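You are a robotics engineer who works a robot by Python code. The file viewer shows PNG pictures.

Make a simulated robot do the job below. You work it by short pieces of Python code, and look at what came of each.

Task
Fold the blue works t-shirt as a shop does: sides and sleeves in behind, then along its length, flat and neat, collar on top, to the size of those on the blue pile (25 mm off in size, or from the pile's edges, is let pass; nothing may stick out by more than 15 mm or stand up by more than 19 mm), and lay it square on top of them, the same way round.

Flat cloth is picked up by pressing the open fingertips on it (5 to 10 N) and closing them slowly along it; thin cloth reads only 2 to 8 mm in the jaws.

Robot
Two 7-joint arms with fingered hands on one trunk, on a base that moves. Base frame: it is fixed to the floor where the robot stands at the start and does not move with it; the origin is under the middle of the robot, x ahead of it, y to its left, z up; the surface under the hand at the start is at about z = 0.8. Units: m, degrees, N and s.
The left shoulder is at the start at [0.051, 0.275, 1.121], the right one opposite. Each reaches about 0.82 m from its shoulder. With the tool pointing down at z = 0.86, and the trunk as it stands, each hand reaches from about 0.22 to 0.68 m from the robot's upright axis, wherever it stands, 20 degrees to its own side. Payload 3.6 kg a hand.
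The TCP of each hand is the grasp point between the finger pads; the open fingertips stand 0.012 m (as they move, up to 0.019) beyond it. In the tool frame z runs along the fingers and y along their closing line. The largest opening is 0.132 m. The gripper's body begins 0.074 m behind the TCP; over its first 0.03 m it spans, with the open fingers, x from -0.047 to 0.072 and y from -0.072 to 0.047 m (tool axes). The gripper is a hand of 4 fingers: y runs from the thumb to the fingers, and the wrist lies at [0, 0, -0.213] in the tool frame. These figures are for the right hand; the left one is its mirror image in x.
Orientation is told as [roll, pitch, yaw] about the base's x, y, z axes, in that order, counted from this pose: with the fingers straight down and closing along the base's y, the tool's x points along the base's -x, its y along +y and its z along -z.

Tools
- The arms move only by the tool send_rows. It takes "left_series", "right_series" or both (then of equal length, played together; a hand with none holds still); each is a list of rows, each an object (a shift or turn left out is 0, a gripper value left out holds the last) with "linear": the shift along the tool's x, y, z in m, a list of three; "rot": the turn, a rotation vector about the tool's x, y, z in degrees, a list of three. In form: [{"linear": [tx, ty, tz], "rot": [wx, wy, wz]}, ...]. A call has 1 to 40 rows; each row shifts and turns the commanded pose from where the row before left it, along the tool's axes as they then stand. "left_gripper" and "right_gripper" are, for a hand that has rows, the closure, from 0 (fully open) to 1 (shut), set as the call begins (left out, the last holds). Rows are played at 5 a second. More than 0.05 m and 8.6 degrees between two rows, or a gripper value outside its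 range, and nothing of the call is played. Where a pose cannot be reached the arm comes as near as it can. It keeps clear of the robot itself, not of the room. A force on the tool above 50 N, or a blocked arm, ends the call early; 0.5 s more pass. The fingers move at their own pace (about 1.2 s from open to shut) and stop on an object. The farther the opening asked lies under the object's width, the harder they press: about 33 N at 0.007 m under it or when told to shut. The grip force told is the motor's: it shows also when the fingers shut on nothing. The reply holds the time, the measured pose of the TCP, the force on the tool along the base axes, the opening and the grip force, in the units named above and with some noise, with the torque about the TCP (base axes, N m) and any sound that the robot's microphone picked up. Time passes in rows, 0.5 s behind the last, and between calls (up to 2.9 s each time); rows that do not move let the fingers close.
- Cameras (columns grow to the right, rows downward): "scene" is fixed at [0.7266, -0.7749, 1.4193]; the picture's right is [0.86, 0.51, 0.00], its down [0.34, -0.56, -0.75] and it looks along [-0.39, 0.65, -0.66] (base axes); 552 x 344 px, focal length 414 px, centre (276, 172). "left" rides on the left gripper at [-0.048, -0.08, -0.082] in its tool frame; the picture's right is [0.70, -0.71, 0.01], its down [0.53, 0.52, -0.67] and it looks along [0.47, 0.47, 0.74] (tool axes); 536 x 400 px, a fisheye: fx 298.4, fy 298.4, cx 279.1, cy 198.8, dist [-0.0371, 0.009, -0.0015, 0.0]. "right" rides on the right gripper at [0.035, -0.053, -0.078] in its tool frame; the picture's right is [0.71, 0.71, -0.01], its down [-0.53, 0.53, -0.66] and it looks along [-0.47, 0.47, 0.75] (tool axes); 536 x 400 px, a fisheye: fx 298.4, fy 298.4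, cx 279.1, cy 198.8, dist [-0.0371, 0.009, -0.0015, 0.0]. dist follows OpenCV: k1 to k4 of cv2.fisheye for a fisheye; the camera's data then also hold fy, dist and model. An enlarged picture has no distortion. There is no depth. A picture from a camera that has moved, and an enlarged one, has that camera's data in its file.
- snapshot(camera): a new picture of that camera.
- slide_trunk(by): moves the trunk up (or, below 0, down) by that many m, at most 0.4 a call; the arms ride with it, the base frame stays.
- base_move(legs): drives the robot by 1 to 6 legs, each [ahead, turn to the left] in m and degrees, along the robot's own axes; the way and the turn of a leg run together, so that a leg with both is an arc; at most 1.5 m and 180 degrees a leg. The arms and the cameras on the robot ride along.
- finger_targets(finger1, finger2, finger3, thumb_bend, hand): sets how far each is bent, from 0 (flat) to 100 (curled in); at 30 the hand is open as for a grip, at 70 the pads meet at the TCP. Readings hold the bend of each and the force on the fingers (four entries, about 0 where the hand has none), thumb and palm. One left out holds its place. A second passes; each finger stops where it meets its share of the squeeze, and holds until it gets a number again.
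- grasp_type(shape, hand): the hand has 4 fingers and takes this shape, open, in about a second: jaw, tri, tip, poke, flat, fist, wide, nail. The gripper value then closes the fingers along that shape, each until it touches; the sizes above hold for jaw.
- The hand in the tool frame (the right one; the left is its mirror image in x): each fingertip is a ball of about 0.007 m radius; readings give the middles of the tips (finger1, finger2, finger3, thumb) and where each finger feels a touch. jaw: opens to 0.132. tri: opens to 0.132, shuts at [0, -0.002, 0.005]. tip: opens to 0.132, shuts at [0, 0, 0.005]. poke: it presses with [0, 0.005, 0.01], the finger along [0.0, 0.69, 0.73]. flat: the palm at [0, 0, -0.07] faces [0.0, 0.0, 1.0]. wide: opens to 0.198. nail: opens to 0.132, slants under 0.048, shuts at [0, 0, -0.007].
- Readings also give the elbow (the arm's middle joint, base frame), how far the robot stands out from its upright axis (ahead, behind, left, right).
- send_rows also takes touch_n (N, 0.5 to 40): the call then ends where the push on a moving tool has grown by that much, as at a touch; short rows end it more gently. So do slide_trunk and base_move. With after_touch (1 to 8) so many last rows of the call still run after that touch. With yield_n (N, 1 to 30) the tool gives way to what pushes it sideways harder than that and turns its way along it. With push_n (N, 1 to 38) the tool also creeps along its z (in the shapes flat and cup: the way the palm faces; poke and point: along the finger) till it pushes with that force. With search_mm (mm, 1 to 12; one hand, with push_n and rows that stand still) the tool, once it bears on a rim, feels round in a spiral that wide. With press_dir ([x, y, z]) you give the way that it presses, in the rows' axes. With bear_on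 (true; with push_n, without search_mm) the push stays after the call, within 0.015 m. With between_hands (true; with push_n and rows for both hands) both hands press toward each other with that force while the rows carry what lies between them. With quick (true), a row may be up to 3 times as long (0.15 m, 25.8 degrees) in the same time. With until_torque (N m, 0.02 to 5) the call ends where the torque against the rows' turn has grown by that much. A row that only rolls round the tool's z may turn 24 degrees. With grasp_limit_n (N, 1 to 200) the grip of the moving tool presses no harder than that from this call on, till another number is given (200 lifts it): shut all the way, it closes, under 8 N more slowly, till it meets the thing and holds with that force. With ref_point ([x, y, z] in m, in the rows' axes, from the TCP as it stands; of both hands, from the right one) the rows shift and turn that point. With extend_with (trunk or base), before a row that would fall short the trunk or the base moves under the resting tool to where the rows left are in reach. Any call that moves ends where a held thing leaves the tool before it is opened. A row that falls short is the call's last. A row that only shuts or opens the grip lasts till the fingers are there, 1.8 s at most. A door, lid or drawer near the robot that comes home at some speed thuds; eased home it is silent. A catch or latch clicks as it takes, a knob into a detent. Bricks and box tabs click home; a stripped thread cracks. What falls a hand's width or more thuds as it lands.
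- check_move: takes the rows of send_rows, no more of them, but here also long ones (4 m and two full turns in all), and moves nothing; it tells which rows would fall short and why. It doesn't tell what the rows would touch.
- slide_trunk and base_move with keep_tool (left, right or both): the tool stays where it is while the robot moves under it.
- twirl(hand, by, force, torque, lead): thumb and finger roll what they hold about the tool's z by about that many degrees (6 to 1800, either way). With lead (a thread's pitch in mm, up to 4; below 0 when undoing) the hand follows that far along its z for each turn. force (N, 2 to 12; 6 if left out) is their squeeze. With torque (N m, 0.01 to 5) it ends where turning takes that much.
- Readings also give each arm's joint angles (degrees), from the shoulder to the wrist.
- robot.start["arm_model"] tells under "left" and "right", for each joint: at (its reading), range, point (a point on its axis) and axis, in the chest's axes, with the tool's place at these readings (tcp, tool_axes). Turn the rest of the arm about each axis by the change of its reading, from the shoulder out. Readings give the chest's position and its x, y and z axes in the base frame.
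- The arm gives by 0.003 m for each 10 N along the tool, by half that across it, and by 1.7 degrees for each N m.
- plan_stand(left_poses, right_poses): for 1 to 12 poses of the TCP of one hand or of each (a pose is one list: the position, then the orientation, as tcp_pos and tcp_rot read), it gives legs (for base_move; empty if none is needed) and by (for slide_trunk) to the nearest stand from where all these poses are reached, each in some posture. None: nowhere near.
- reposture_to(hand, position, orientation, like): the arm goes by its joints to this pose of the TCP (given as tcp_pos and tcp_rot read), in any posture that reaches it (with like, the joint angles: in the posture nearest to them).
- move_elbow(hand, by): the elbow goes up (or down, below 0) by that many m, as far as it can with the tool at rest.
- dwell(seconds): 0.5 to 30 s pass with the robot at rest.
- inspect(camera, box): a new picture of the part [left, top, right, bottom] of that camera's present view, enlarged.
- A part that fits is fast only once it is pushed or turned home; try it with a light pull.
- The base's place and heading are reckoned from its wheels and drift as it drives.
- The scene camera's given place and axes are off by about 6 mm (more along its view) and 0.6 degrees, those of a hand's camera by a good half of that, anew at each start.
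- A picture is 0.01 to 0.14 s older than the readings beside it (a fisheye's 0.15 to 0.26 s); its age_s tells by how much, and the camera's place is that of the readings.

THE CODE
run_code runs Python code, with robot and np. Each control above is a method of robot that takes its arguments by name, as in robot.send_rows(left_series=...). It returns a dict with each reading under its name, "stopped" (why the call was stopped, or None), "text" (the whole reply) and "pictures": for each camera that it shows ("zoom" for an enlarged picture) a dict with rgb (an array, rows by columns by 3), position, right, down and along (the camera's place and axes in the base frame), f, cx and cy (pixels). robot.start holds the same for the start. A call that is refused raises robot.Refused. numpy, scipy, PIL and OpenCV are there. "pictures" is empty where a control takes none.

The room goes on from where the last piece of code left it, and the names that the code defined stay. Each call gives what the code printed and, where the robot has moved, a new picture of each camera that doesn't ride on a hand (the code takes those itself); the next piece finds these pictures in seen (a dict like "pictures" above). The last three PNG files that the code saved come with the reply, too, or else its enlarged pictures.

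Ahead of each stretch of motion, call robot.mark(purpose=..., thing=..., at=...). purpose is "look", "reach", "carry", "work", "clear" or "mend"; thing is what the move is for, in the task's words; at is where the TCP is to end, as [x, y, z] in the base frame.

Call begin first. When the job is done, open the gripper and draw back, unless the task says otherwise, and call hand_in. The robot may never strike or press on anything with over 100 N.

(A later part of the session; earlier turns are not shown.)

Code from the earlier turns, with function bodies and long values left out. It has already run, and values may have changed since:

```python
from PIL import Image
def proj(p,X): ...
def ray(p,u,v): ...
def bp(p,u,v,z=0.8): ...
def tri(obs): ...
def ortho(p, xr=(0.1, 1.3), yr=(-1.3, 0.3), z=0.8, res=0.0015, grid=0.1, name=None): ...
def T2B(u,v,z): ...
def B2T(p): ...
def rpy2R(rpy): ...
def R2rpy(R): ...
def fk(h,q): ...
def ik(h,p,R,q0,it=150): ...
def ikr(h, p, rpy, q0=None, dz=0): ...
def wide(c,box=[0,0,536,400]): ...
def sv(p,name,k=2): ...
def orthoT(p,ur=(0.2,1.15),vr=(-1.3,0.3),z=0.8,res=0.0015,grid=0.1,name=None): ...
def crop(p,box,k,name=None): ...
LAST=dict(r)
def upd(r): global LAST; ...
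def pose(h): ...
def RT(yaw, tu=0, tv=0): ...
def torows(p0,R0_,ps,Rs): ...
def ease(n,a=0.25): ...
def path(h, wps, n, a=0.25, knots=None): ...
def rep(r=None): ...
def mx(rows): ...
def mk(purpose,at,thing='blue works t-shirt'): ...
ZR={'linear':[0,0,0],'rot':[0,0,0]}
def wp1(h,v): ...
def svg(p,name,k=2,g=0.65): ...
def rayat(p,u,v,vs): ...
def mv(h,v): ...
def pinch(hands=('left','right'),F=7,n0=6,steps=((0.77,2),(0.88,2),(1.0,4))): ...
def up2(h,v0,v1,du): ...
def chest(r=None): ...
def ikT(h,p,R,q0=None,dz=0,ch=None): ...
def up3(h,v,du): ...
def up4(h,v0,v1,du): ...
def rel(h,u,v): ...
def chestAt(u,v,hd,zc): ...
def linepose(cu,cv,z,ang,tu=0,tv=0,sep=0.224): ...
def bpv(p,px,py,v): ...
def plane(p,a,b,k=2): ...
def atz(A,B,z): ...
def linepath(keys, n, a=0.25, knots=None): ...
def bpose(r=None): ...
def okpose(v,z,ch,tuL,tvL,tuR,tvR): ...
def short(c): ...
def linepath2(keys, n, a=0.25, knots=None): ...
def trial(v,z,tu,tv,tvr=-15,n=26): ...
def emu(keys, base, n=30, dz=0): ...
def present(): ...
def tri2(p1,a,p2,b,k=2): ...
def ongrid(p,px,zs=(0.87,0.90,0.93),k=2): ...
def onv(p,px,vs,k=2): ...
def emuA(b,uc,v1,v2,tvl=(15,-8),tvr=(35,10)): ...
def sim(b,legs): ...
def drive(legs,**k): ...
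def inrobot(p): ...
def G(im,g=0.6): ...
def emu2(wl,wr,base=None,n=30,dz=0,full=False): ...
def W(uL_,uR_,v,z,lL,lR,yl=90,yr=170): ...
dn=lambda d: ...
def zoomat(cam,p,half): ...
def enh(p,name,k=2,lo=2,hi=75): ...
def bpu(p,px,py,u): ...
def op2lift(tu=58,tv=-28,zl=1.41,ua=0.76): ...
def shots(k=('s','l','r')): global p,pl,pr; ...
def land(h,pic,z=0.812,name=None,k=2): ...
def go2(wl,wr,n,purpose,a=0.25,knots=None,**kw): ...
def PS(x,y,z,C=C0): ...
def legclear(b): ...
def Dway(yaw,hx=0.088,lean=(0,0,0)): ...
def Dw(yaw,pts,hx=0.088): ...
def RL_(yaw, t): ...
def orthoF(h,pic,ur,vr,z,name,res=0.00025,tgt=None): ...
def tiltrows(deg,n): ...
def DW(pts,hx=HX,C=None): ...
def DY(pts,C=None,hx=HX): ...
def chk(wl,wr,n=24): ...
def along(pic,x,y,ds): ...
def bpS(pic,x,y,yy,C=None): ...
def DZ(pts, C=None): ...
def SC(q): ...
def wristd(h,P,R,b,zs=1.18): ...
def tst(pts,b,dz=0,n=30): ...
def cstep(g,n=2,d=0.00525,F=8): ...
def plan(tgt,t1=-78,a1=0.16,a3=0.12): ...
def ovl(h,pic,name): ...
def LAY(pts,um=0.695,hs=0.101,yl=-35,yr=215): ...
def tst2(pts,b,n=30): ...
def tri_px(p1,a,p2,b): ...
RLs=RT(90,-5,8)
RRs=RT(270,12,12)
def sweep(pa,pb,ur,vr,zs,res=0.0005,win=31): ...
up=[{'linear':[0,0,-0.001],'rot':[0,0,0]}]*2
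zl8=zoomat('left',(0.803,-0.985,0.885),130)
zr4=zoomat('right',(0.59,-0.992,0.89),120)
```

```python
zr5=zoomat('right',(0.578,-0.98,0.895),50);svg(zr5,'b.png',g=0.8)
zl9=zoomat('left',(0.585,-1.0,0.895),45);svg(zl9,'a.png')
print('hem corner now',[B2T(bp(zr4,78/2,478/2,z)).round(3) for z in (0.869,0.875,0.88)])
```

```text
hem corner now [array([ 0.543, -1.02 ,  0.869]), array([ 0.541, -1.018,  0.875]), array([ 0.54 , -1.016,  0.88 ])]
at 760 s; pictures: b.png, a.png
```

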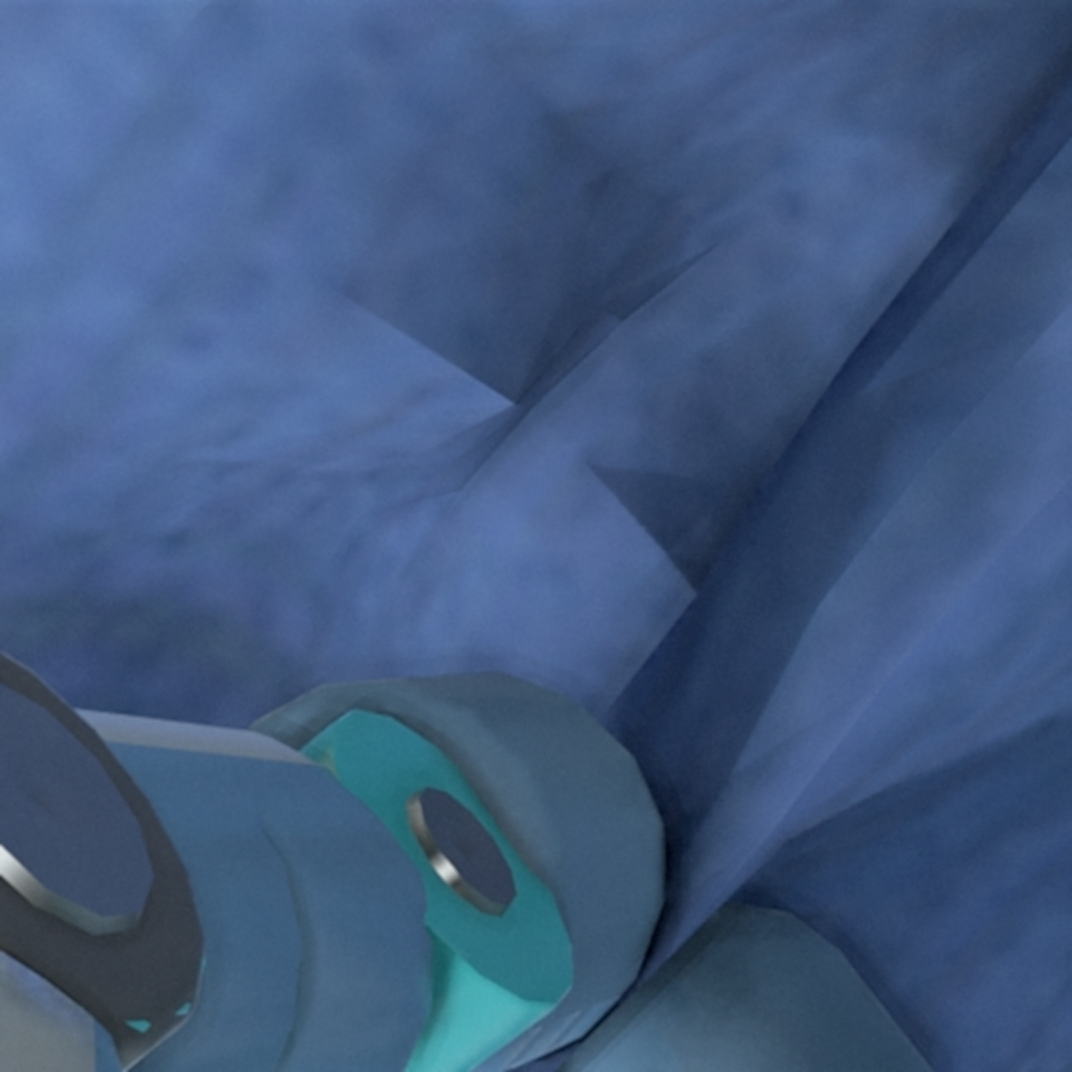

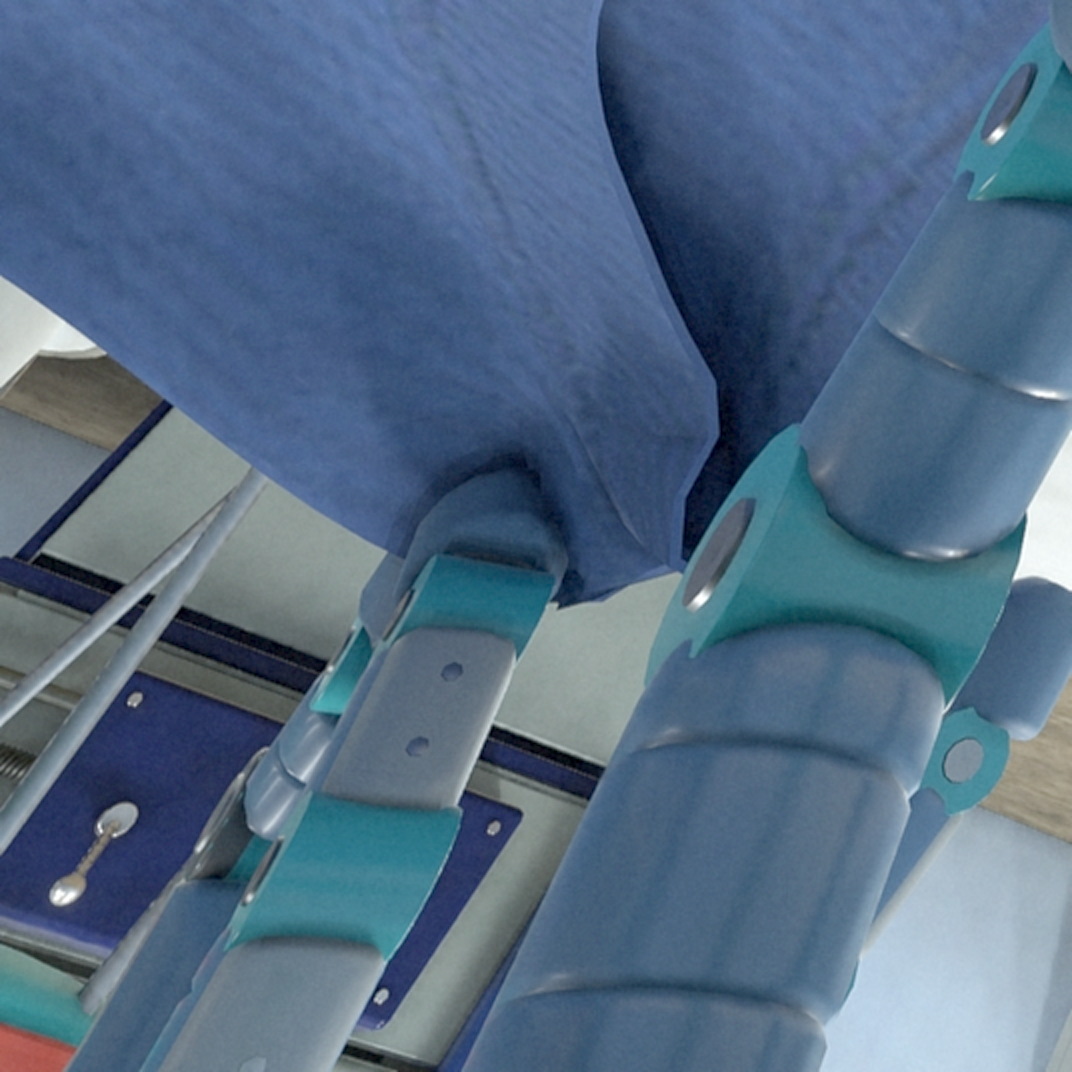

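```python
robot.mark(purpose='mend',thing='blue works t-shirt',at=list(T2B(0.808,-1.003,0.915)))
upd(robot.send_rows(left_series=path('left',[((0.808,-1.003,0.915),RT(90,-2,8))],4),right_series=path('right',[((0.581,-1.007,0.920),RT(270,8,10))],4)));rep()
zr6=zoomat('right',(0.575,-0.993,0.902),50);svg(zr6,'b.png',g=0.8)
zr7=zoomat('right',(0.585,-0.992,0.89),130);svg(zr7,'a.png')
```

```text
t 760.9 stopped None
left [ 0.8081 -1.0031  0.9145] rot [1.8, -8.0, 82.3] F [-0.2  0.7 -0.2] open 0.0152 grip 33.2 q [ 86.  44. -91.  53. -78.  85.  66.]
right [ 0.5806 -1.0073  0.9202] rot [7.8, 9.9, -96.3] F [0.8 0.2 0.1] open 0.0137 grip 33.0 q [  92.   -1.  -75.   61.  -91.   74. -144.]
at 761 s; pictures: scene, b.png, a.png
```

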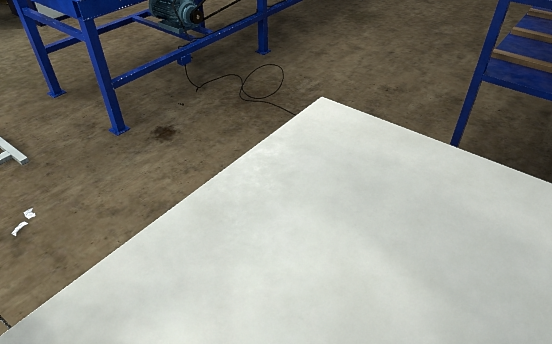

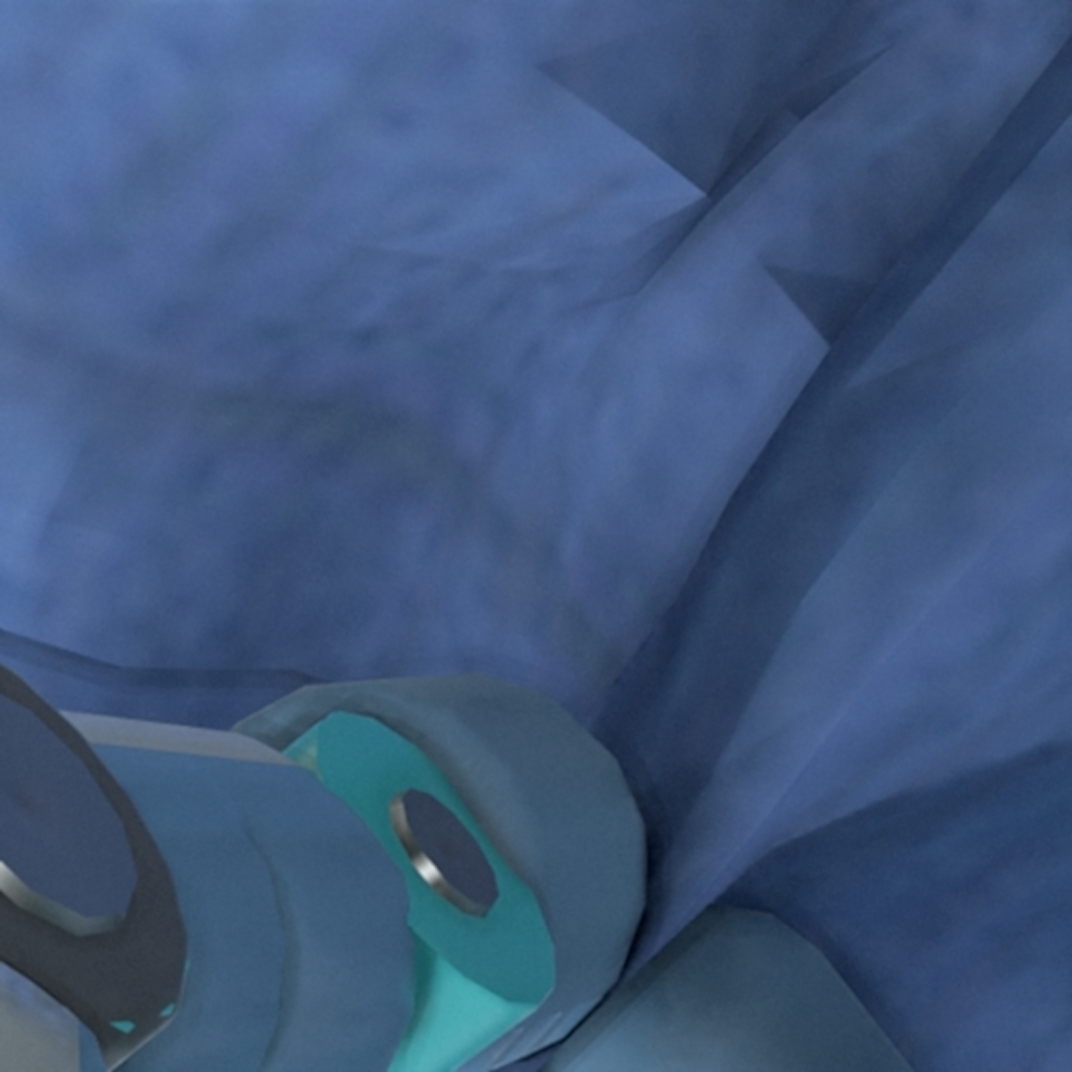

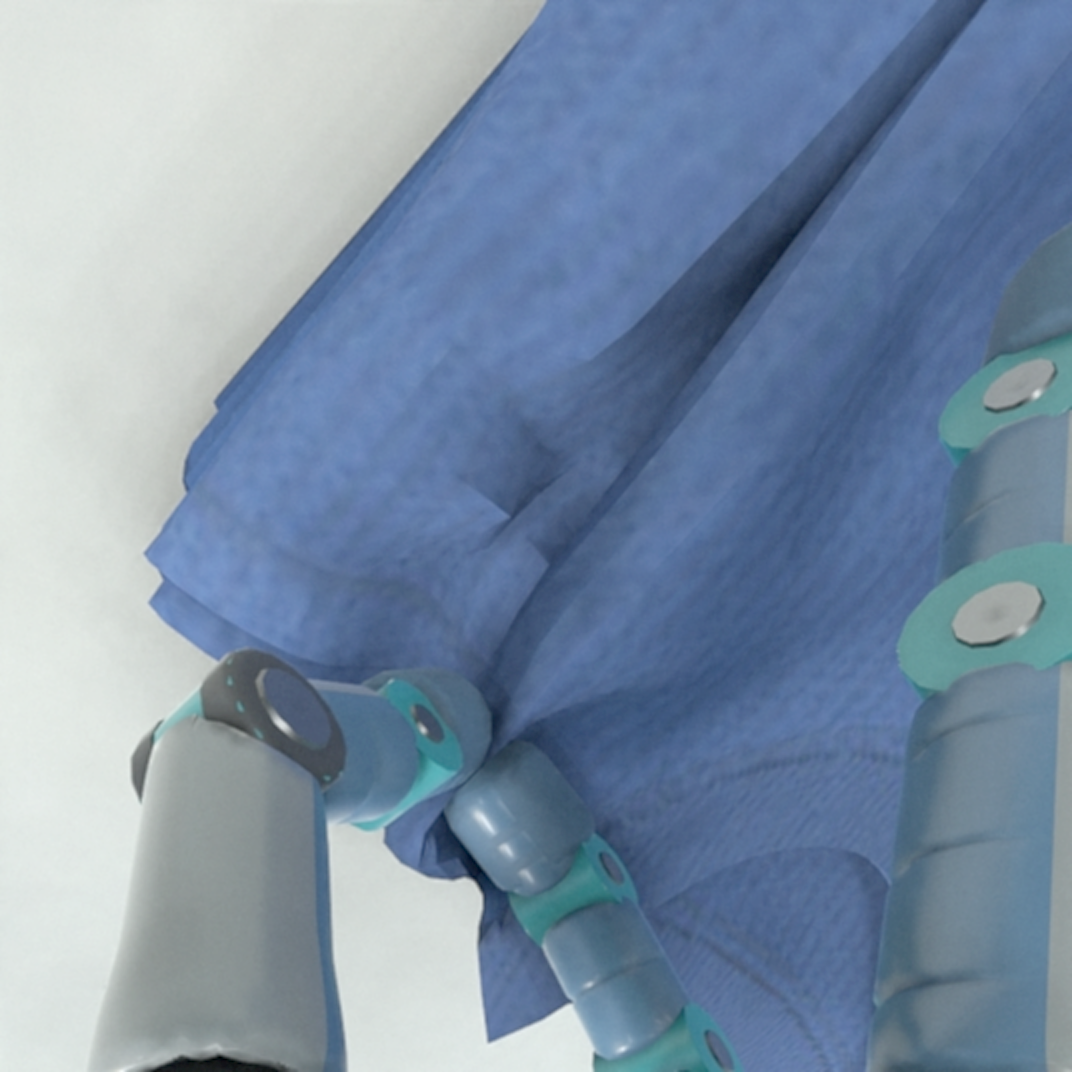

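```python
wl1=wide('left');wr1=wide('right')
svg(wl1,'l.png');svg(wr1,'r.png')
print('near tip',[B2T(bp(zr7,490/2,1040/2,z)).round(3) for z in (0.9,0.91,0.92)],'hemc',B2T(bp(zr7,145/2,553/2,0.87)).round(3))
```

```text
near tip [array([ 0.66 , -1.054,  0.9  ]), array([ 0.646, -1.047,  0.91 ]), array([ 0.633, -1.041,  0.92 ])] hemc [ 0.542 -1.02   0.87 ]
at 761 s; pictures: l.png, r.png
```

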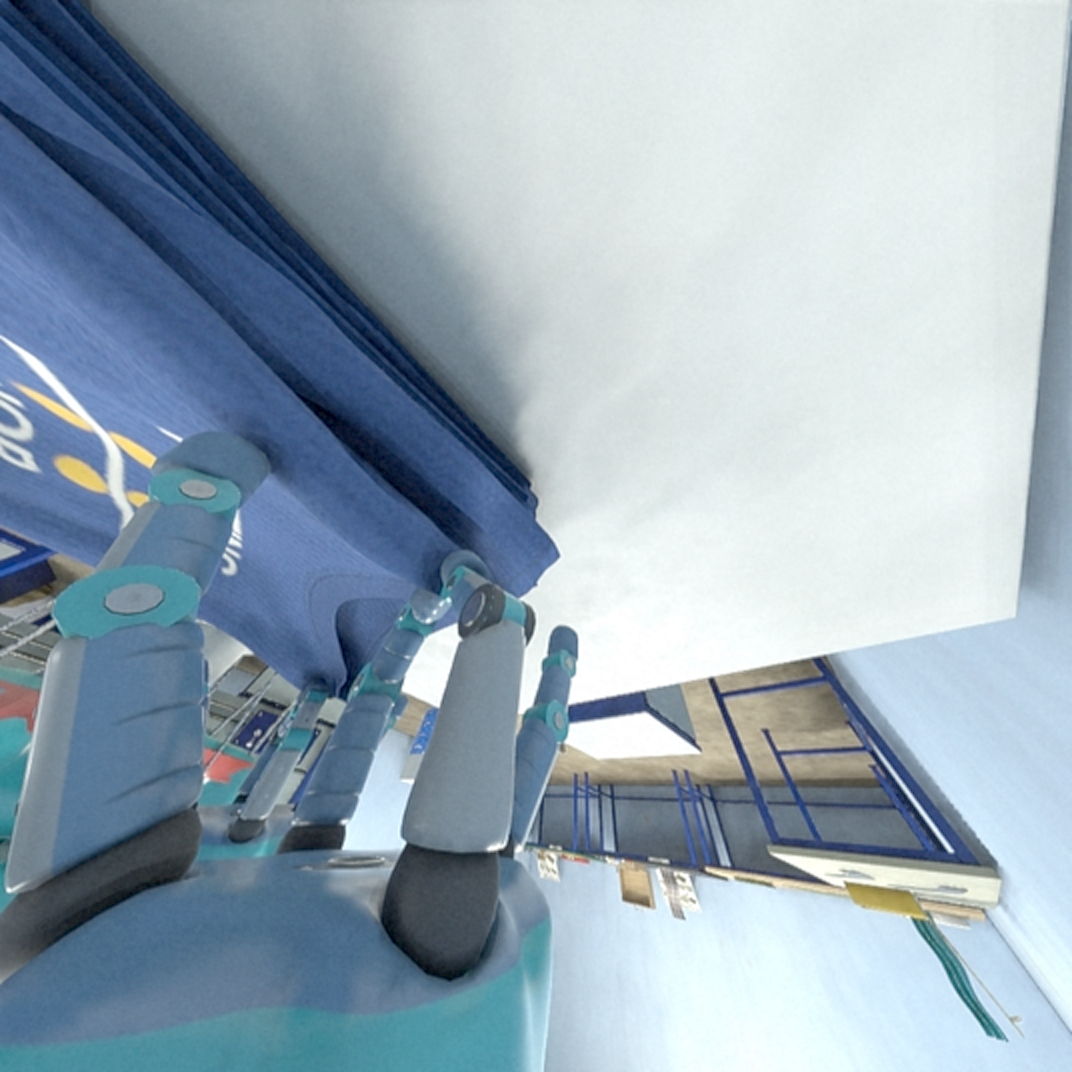

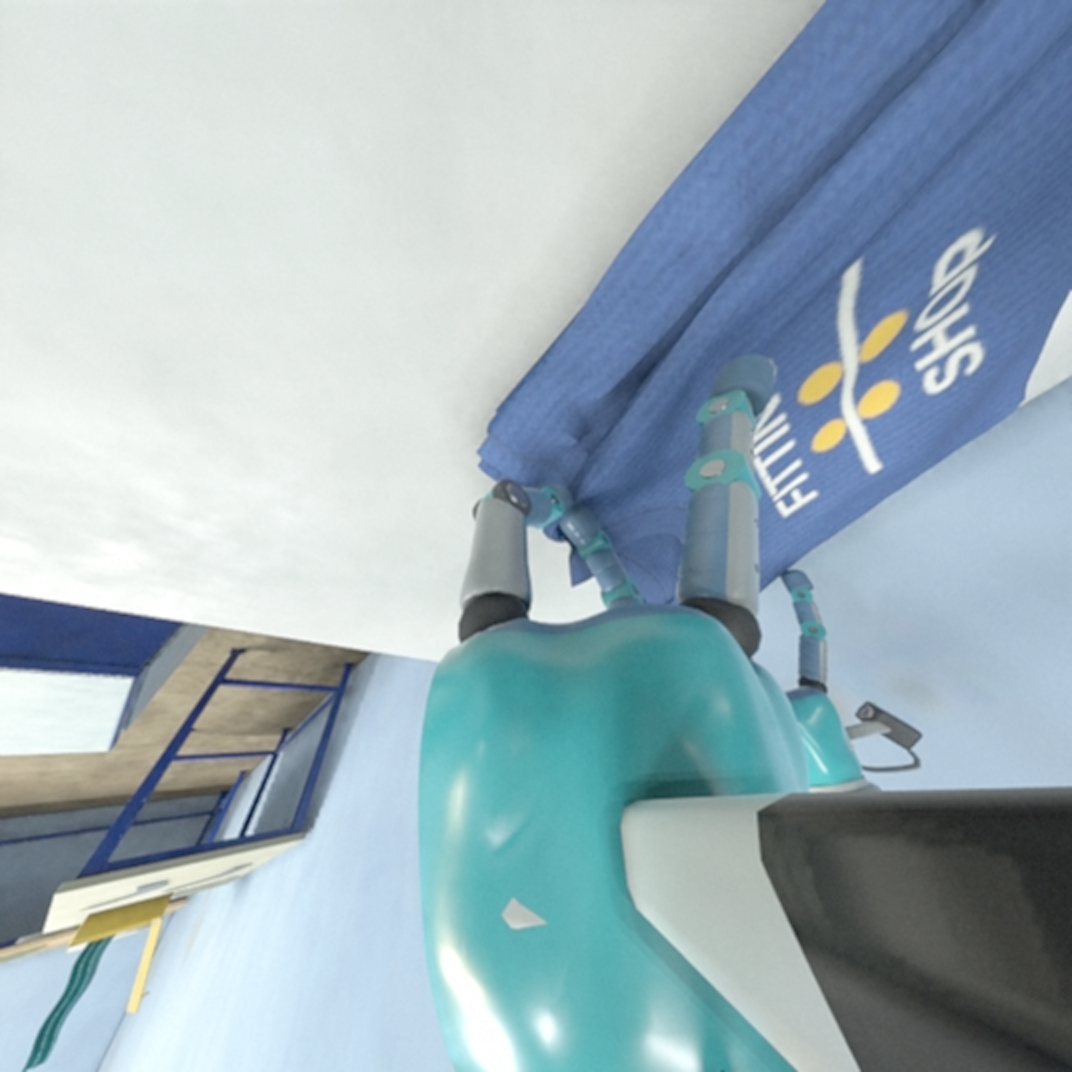

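```python
F0={h:B2T(np.array(LAST[h+'_ft_force'])) for h in ('left','right')}
ok=go2([((0.812,-1.022,0.910),RT(90,0,7))],[((0.569,-1.021,0.915),RT(270,6,9))],6,'mend')
zr7=zoomat('right',(0.60,-1.0,0.89),150);svg(zr7,'b.png')
zl8=zoomat('left',(0.78,-1.0,0.89),150);svg(zl8,'a.png')
```

```text
6 [(0.004, 0.4), (0.004, 0.4)] OK
t 762.7 stopped None
left [ 0.8119 -1.0218  0.9102] rot [0.1, -7.3, 83.0] F [-1.2  0.7  0.4] open 0.0152 grip 33.0 q [ 86.  40. -91.  48. -79.  84.  65.]
right [ 0.5691 -1.0211  0.9152] rot [6.6, 9.0, -96.1] F [1.4 0.3 0. ] open 0.0137 grip 33.1 q [  91.    2.  -76.   64.  -90.   75. -143.]
at 763 s; pictures: scene, b.png, a.png
```

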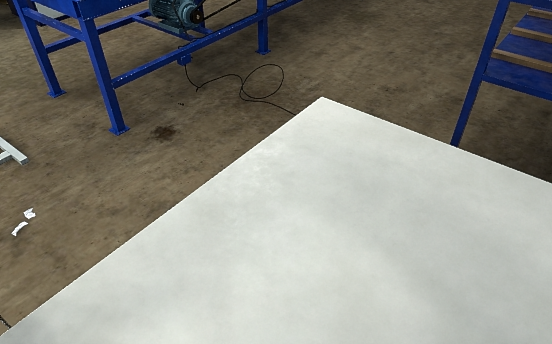

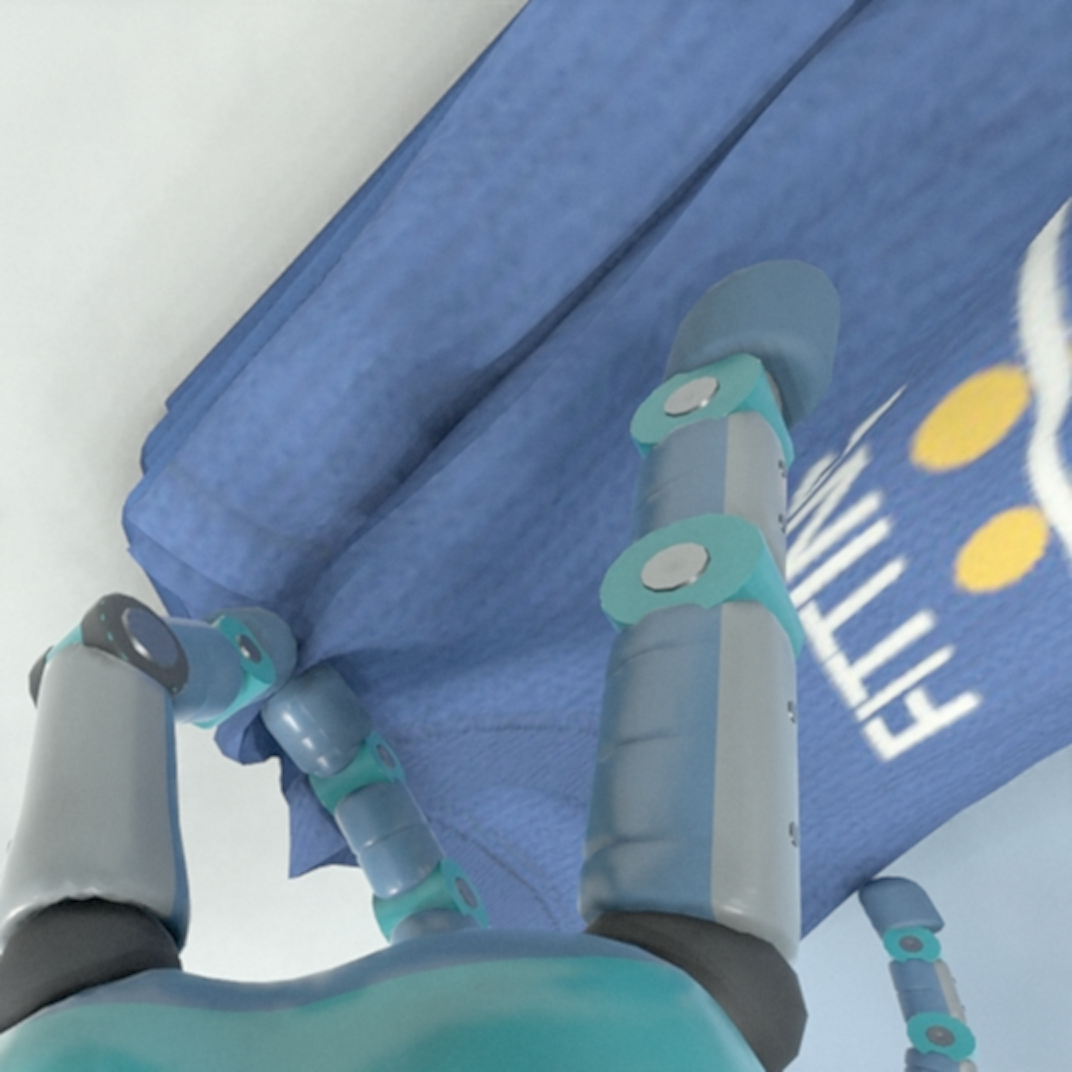

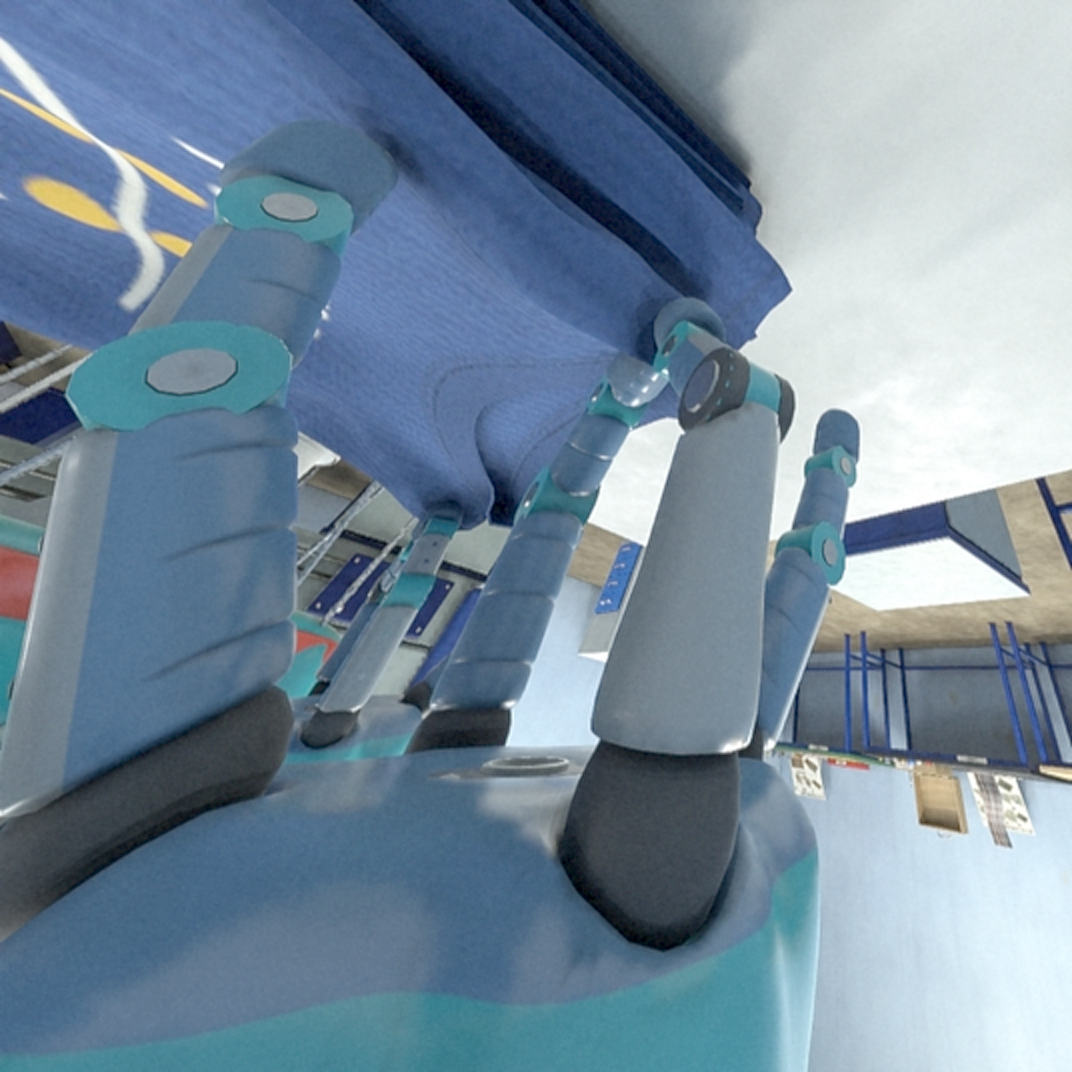

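```python
RLd=RT(90,0,7);RRd=RT(270,5,9)
print(emu2([((0.810,-1.027,0.890),RLd),((0.818,-1.027,0.890),RLd),((0.835,-1.03,0.892),RT(90,4,5)),((0.84,-1.03,0.93),RT(90,6,5))],[((0.567,-1.025,0.895),RRd),((0.559,-1.025,0.895),RRd),((0.542,-1.028,0.898),RRd),((0.535,-1.03,0.94),RRd)],n=16))
ok=go2([((0.809,-1.027,0.891),RLd)],[((0.567,-1.025,0.896),RRd)],5,'mend')
zr7=zoomat('right',(0.60,-1.0,0.89),150);svg(zr7,'b.png')
zl8=zoomat('left',(0.80,-1.02,0.89),120);svg(zl8,'a.png')
```

```text
OK
5 [(0.005, 0.1), (0.005, 0.4)] OK
t 764.2 stopped None
left [ 0.8093 -1.0266  0.8914] rot [-0.1, -6.9, 83.0] F [-1.2  0.4  0.3] open 0.0152 grip 32.4 q [ 85.  39. -91.  47. -80.  82.  66.]
right [ 0.5666 -1.0246  0.896 ] rot [4.9, 9.2, -96.3] F [1.4 0.1 0.4] open 0.0137 grip 33.1 q [  89.    1.  -77.   62.  -90.   75. -145.]
at 764 s; pictures: scene, b.png, a.png
```

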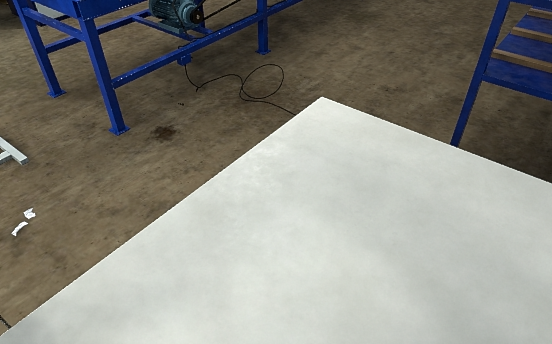

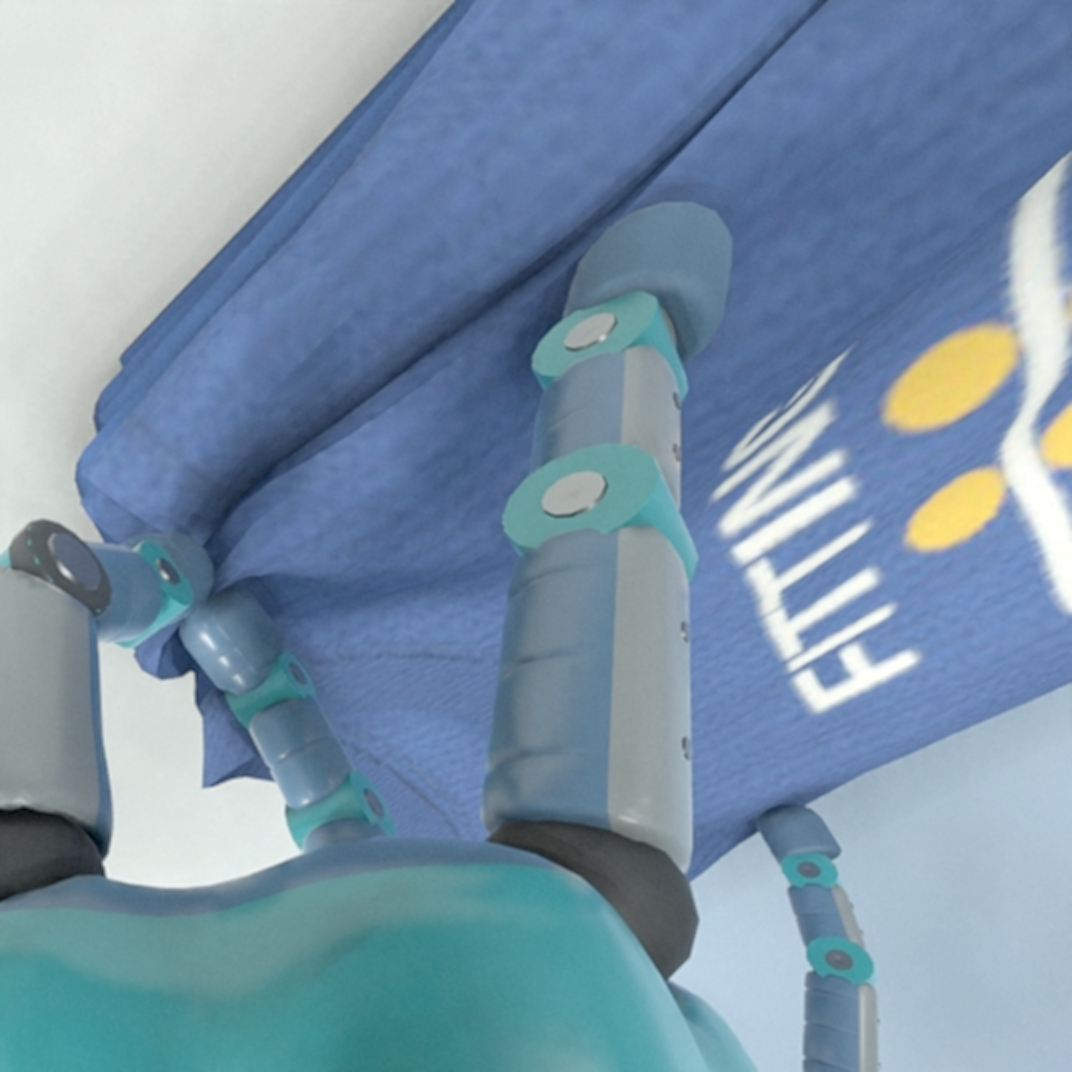

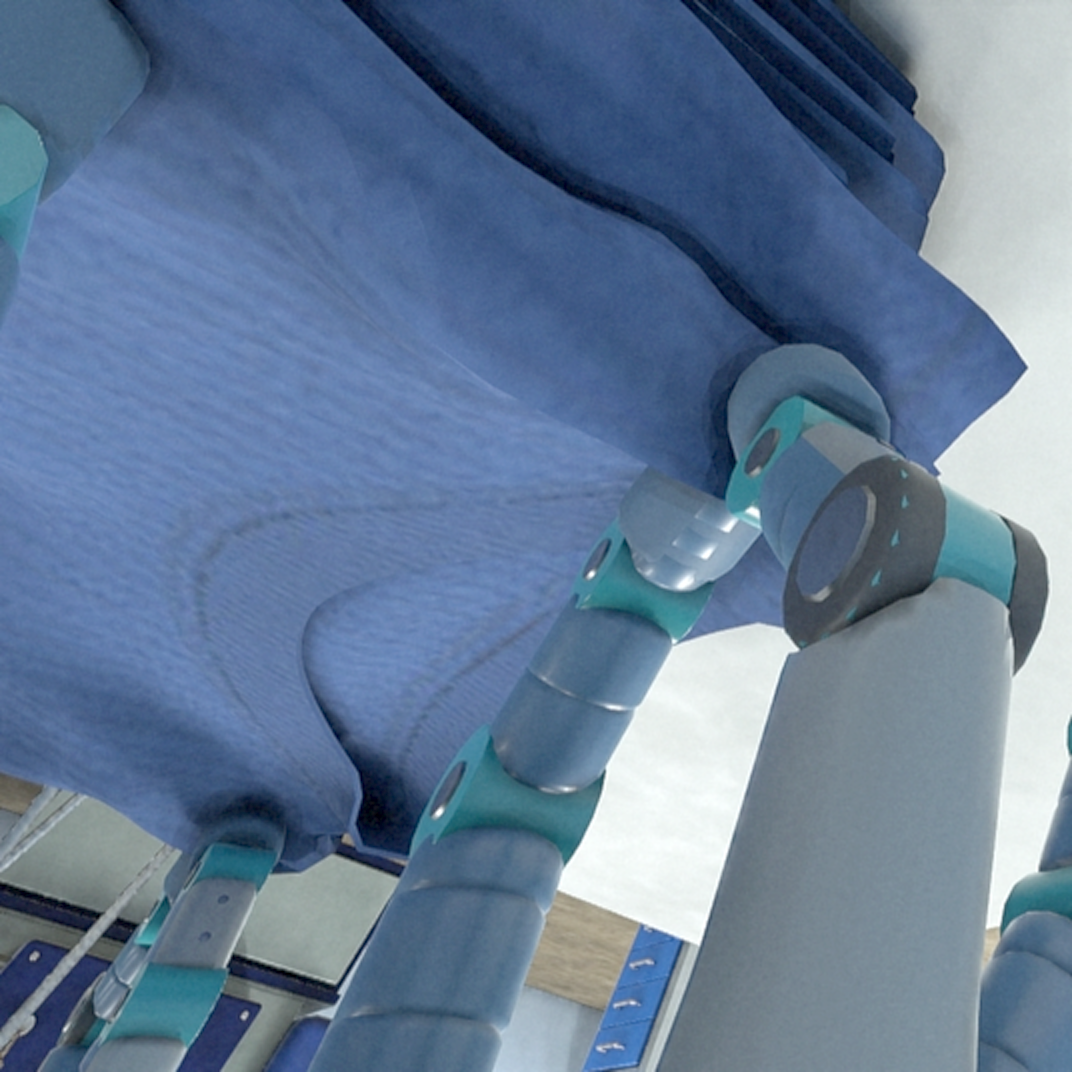

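```python
wl=[((0.817,-1.027,0.891),RT(90,2,7)),((0.833,-1.030,0.893),RT(90,6,5)),((0.838,-1.030,0.93),RT(90,6,5))]
wr=[((0.559,-1.025,0.896),RT(270,3,9)),((0.543,-1.028,0.898),RT(270,-1,9)),((0.537,-1.028,0.94),RT(270,2,9))]
ser={'left_series':path('left',wl,14,a=0.15,knots=[0,0.3,0.62,1]),'right_series':path('right',wr,14,a=0.15,knots=[0,0.3,0.62,1])}
c=short(robot.check_move(**ser));print(c)
if c=='OK':
    mk('mend',wl[-1][0]);upd(robot.send_rows(**ser,left_gripper=0.78,right_gripper=0.78));rep()
    zr7=zoomat('right',(0.62,-1.0,0.89),150);svg(zr7,'b.png')
    zl8=zoomat('left',(0.78,-1.0,0.89),150);svg(zl8,'a.png')
```

```text
OK
t 767.5 stopped None
left [ 0.8381 -1.0305  0.931 ] rot [-5.9, -5.1, 83.3] F [0.1 0.3 0.1] open 0.0274 grip 0.1 q [ 88.  41. -91.  47. -82.  82.  65.]
right [ 0.5374 -1.0282  0.9409] rot [1.5, 8.6, -96.9] F [ 0.4 -0.1  0. ] open 0.0296 grip 0.0 q [  92.    6.  -74.   71.  -86.   81. -140.]
at 768 s; pictures: scene, b.png, a.png
```

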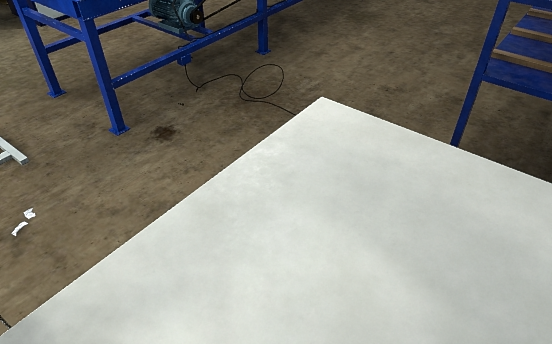

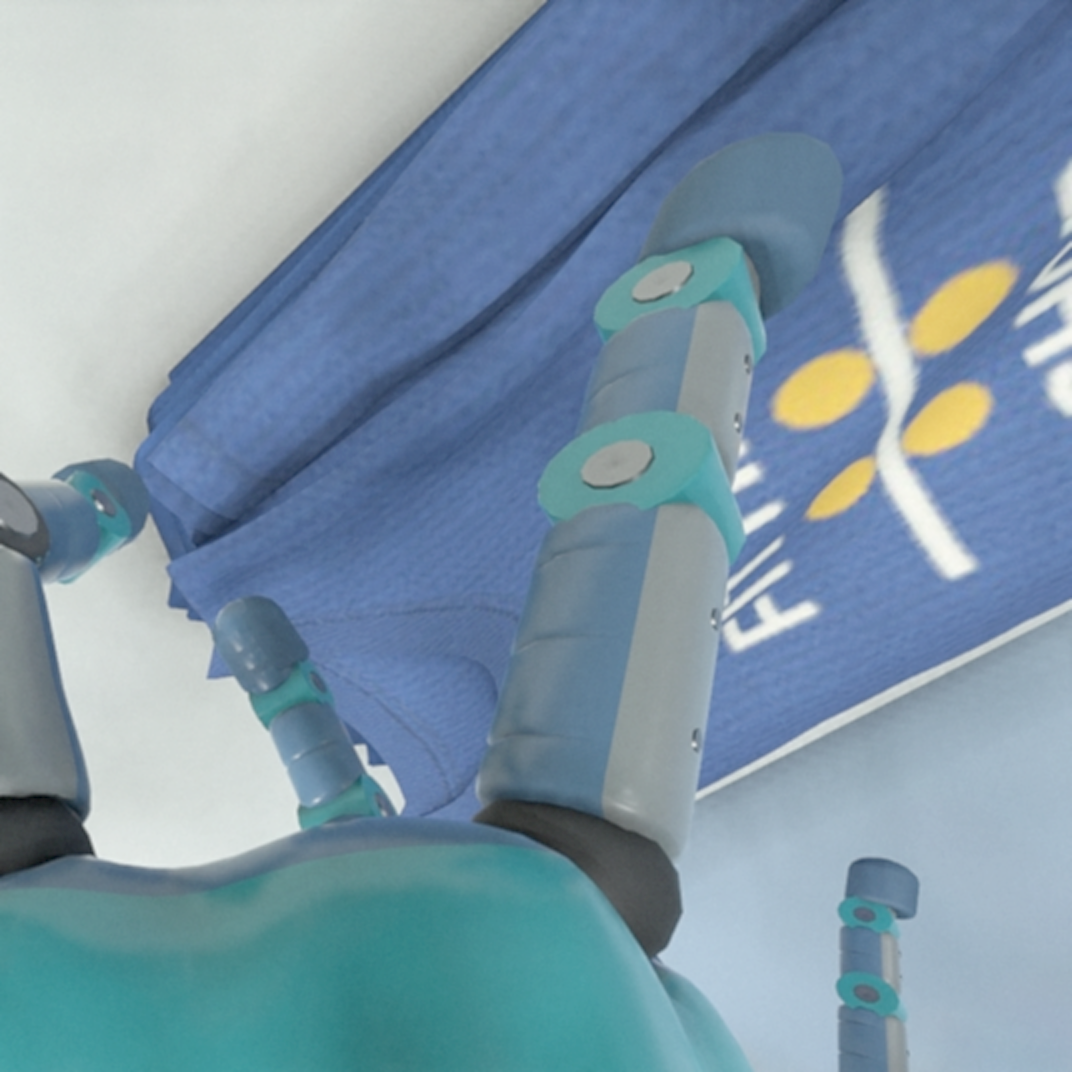

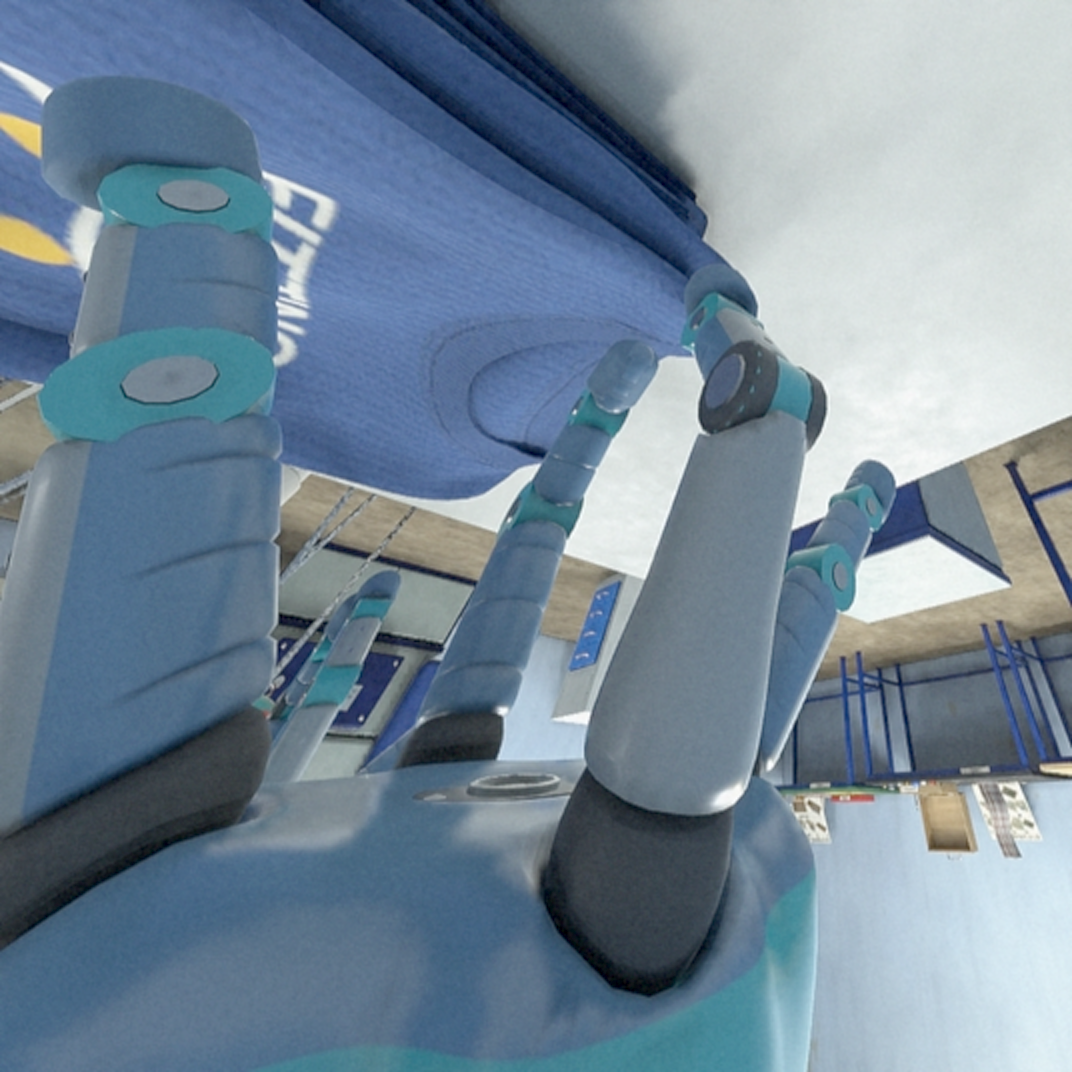

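```python
ok=go2([((0.80,-1.03,1.07),RT(60,0,5))],[((0.52,-1.02,1.04),RT(270,8,10))],11,'mend')
wl1=wide('left');wr1=wide('right')
svg(wl1,'l.png');svg(wr1,'r.png')
a=G(orthoT(wl1,ur=(0.48,0.92),vr=(-1.12,-0.62),z=0.885,res=0.0007,grid=0.02));b=G(orthoT(wr1,ur=(0.48,0.92),vr=(-1.12,-0.62),z=0.885,res=0.0007,grid=0.02))
Image.fromarray(np.hstack([a,b])).save('o.png')
print(B2T(np.array(wl1['position'])),B2T(np.array(wr1['position'])))
```

```text
11 [(0.017, 3.8), (0.012, 0.8)] OK
t 770.2 stopped None
left [ 0.7982 -1.0294  1.0689] rot [2.2, -4.6, 52.6] F [0.6 0.3 0.2] open 0.0274 grip 0.0 q [100.  46. -88.  51. -74.  97.  36.]
right [ 0.5201 -1.0208  1.04  ] rot [8.6, 10.1, -95.6] F [ 0.2 -0.2  0.1] open 0.0296 grip 0.0 q [  98.   14.  -66.   84.  -85.   84. -132.]
[ 0.89590972 -1.04716999  1.1382    ] [ 0.43936523 -0.99255956  1.1358    ]
at 770 s; pictures: scene, l.png, r.png, o.png
```

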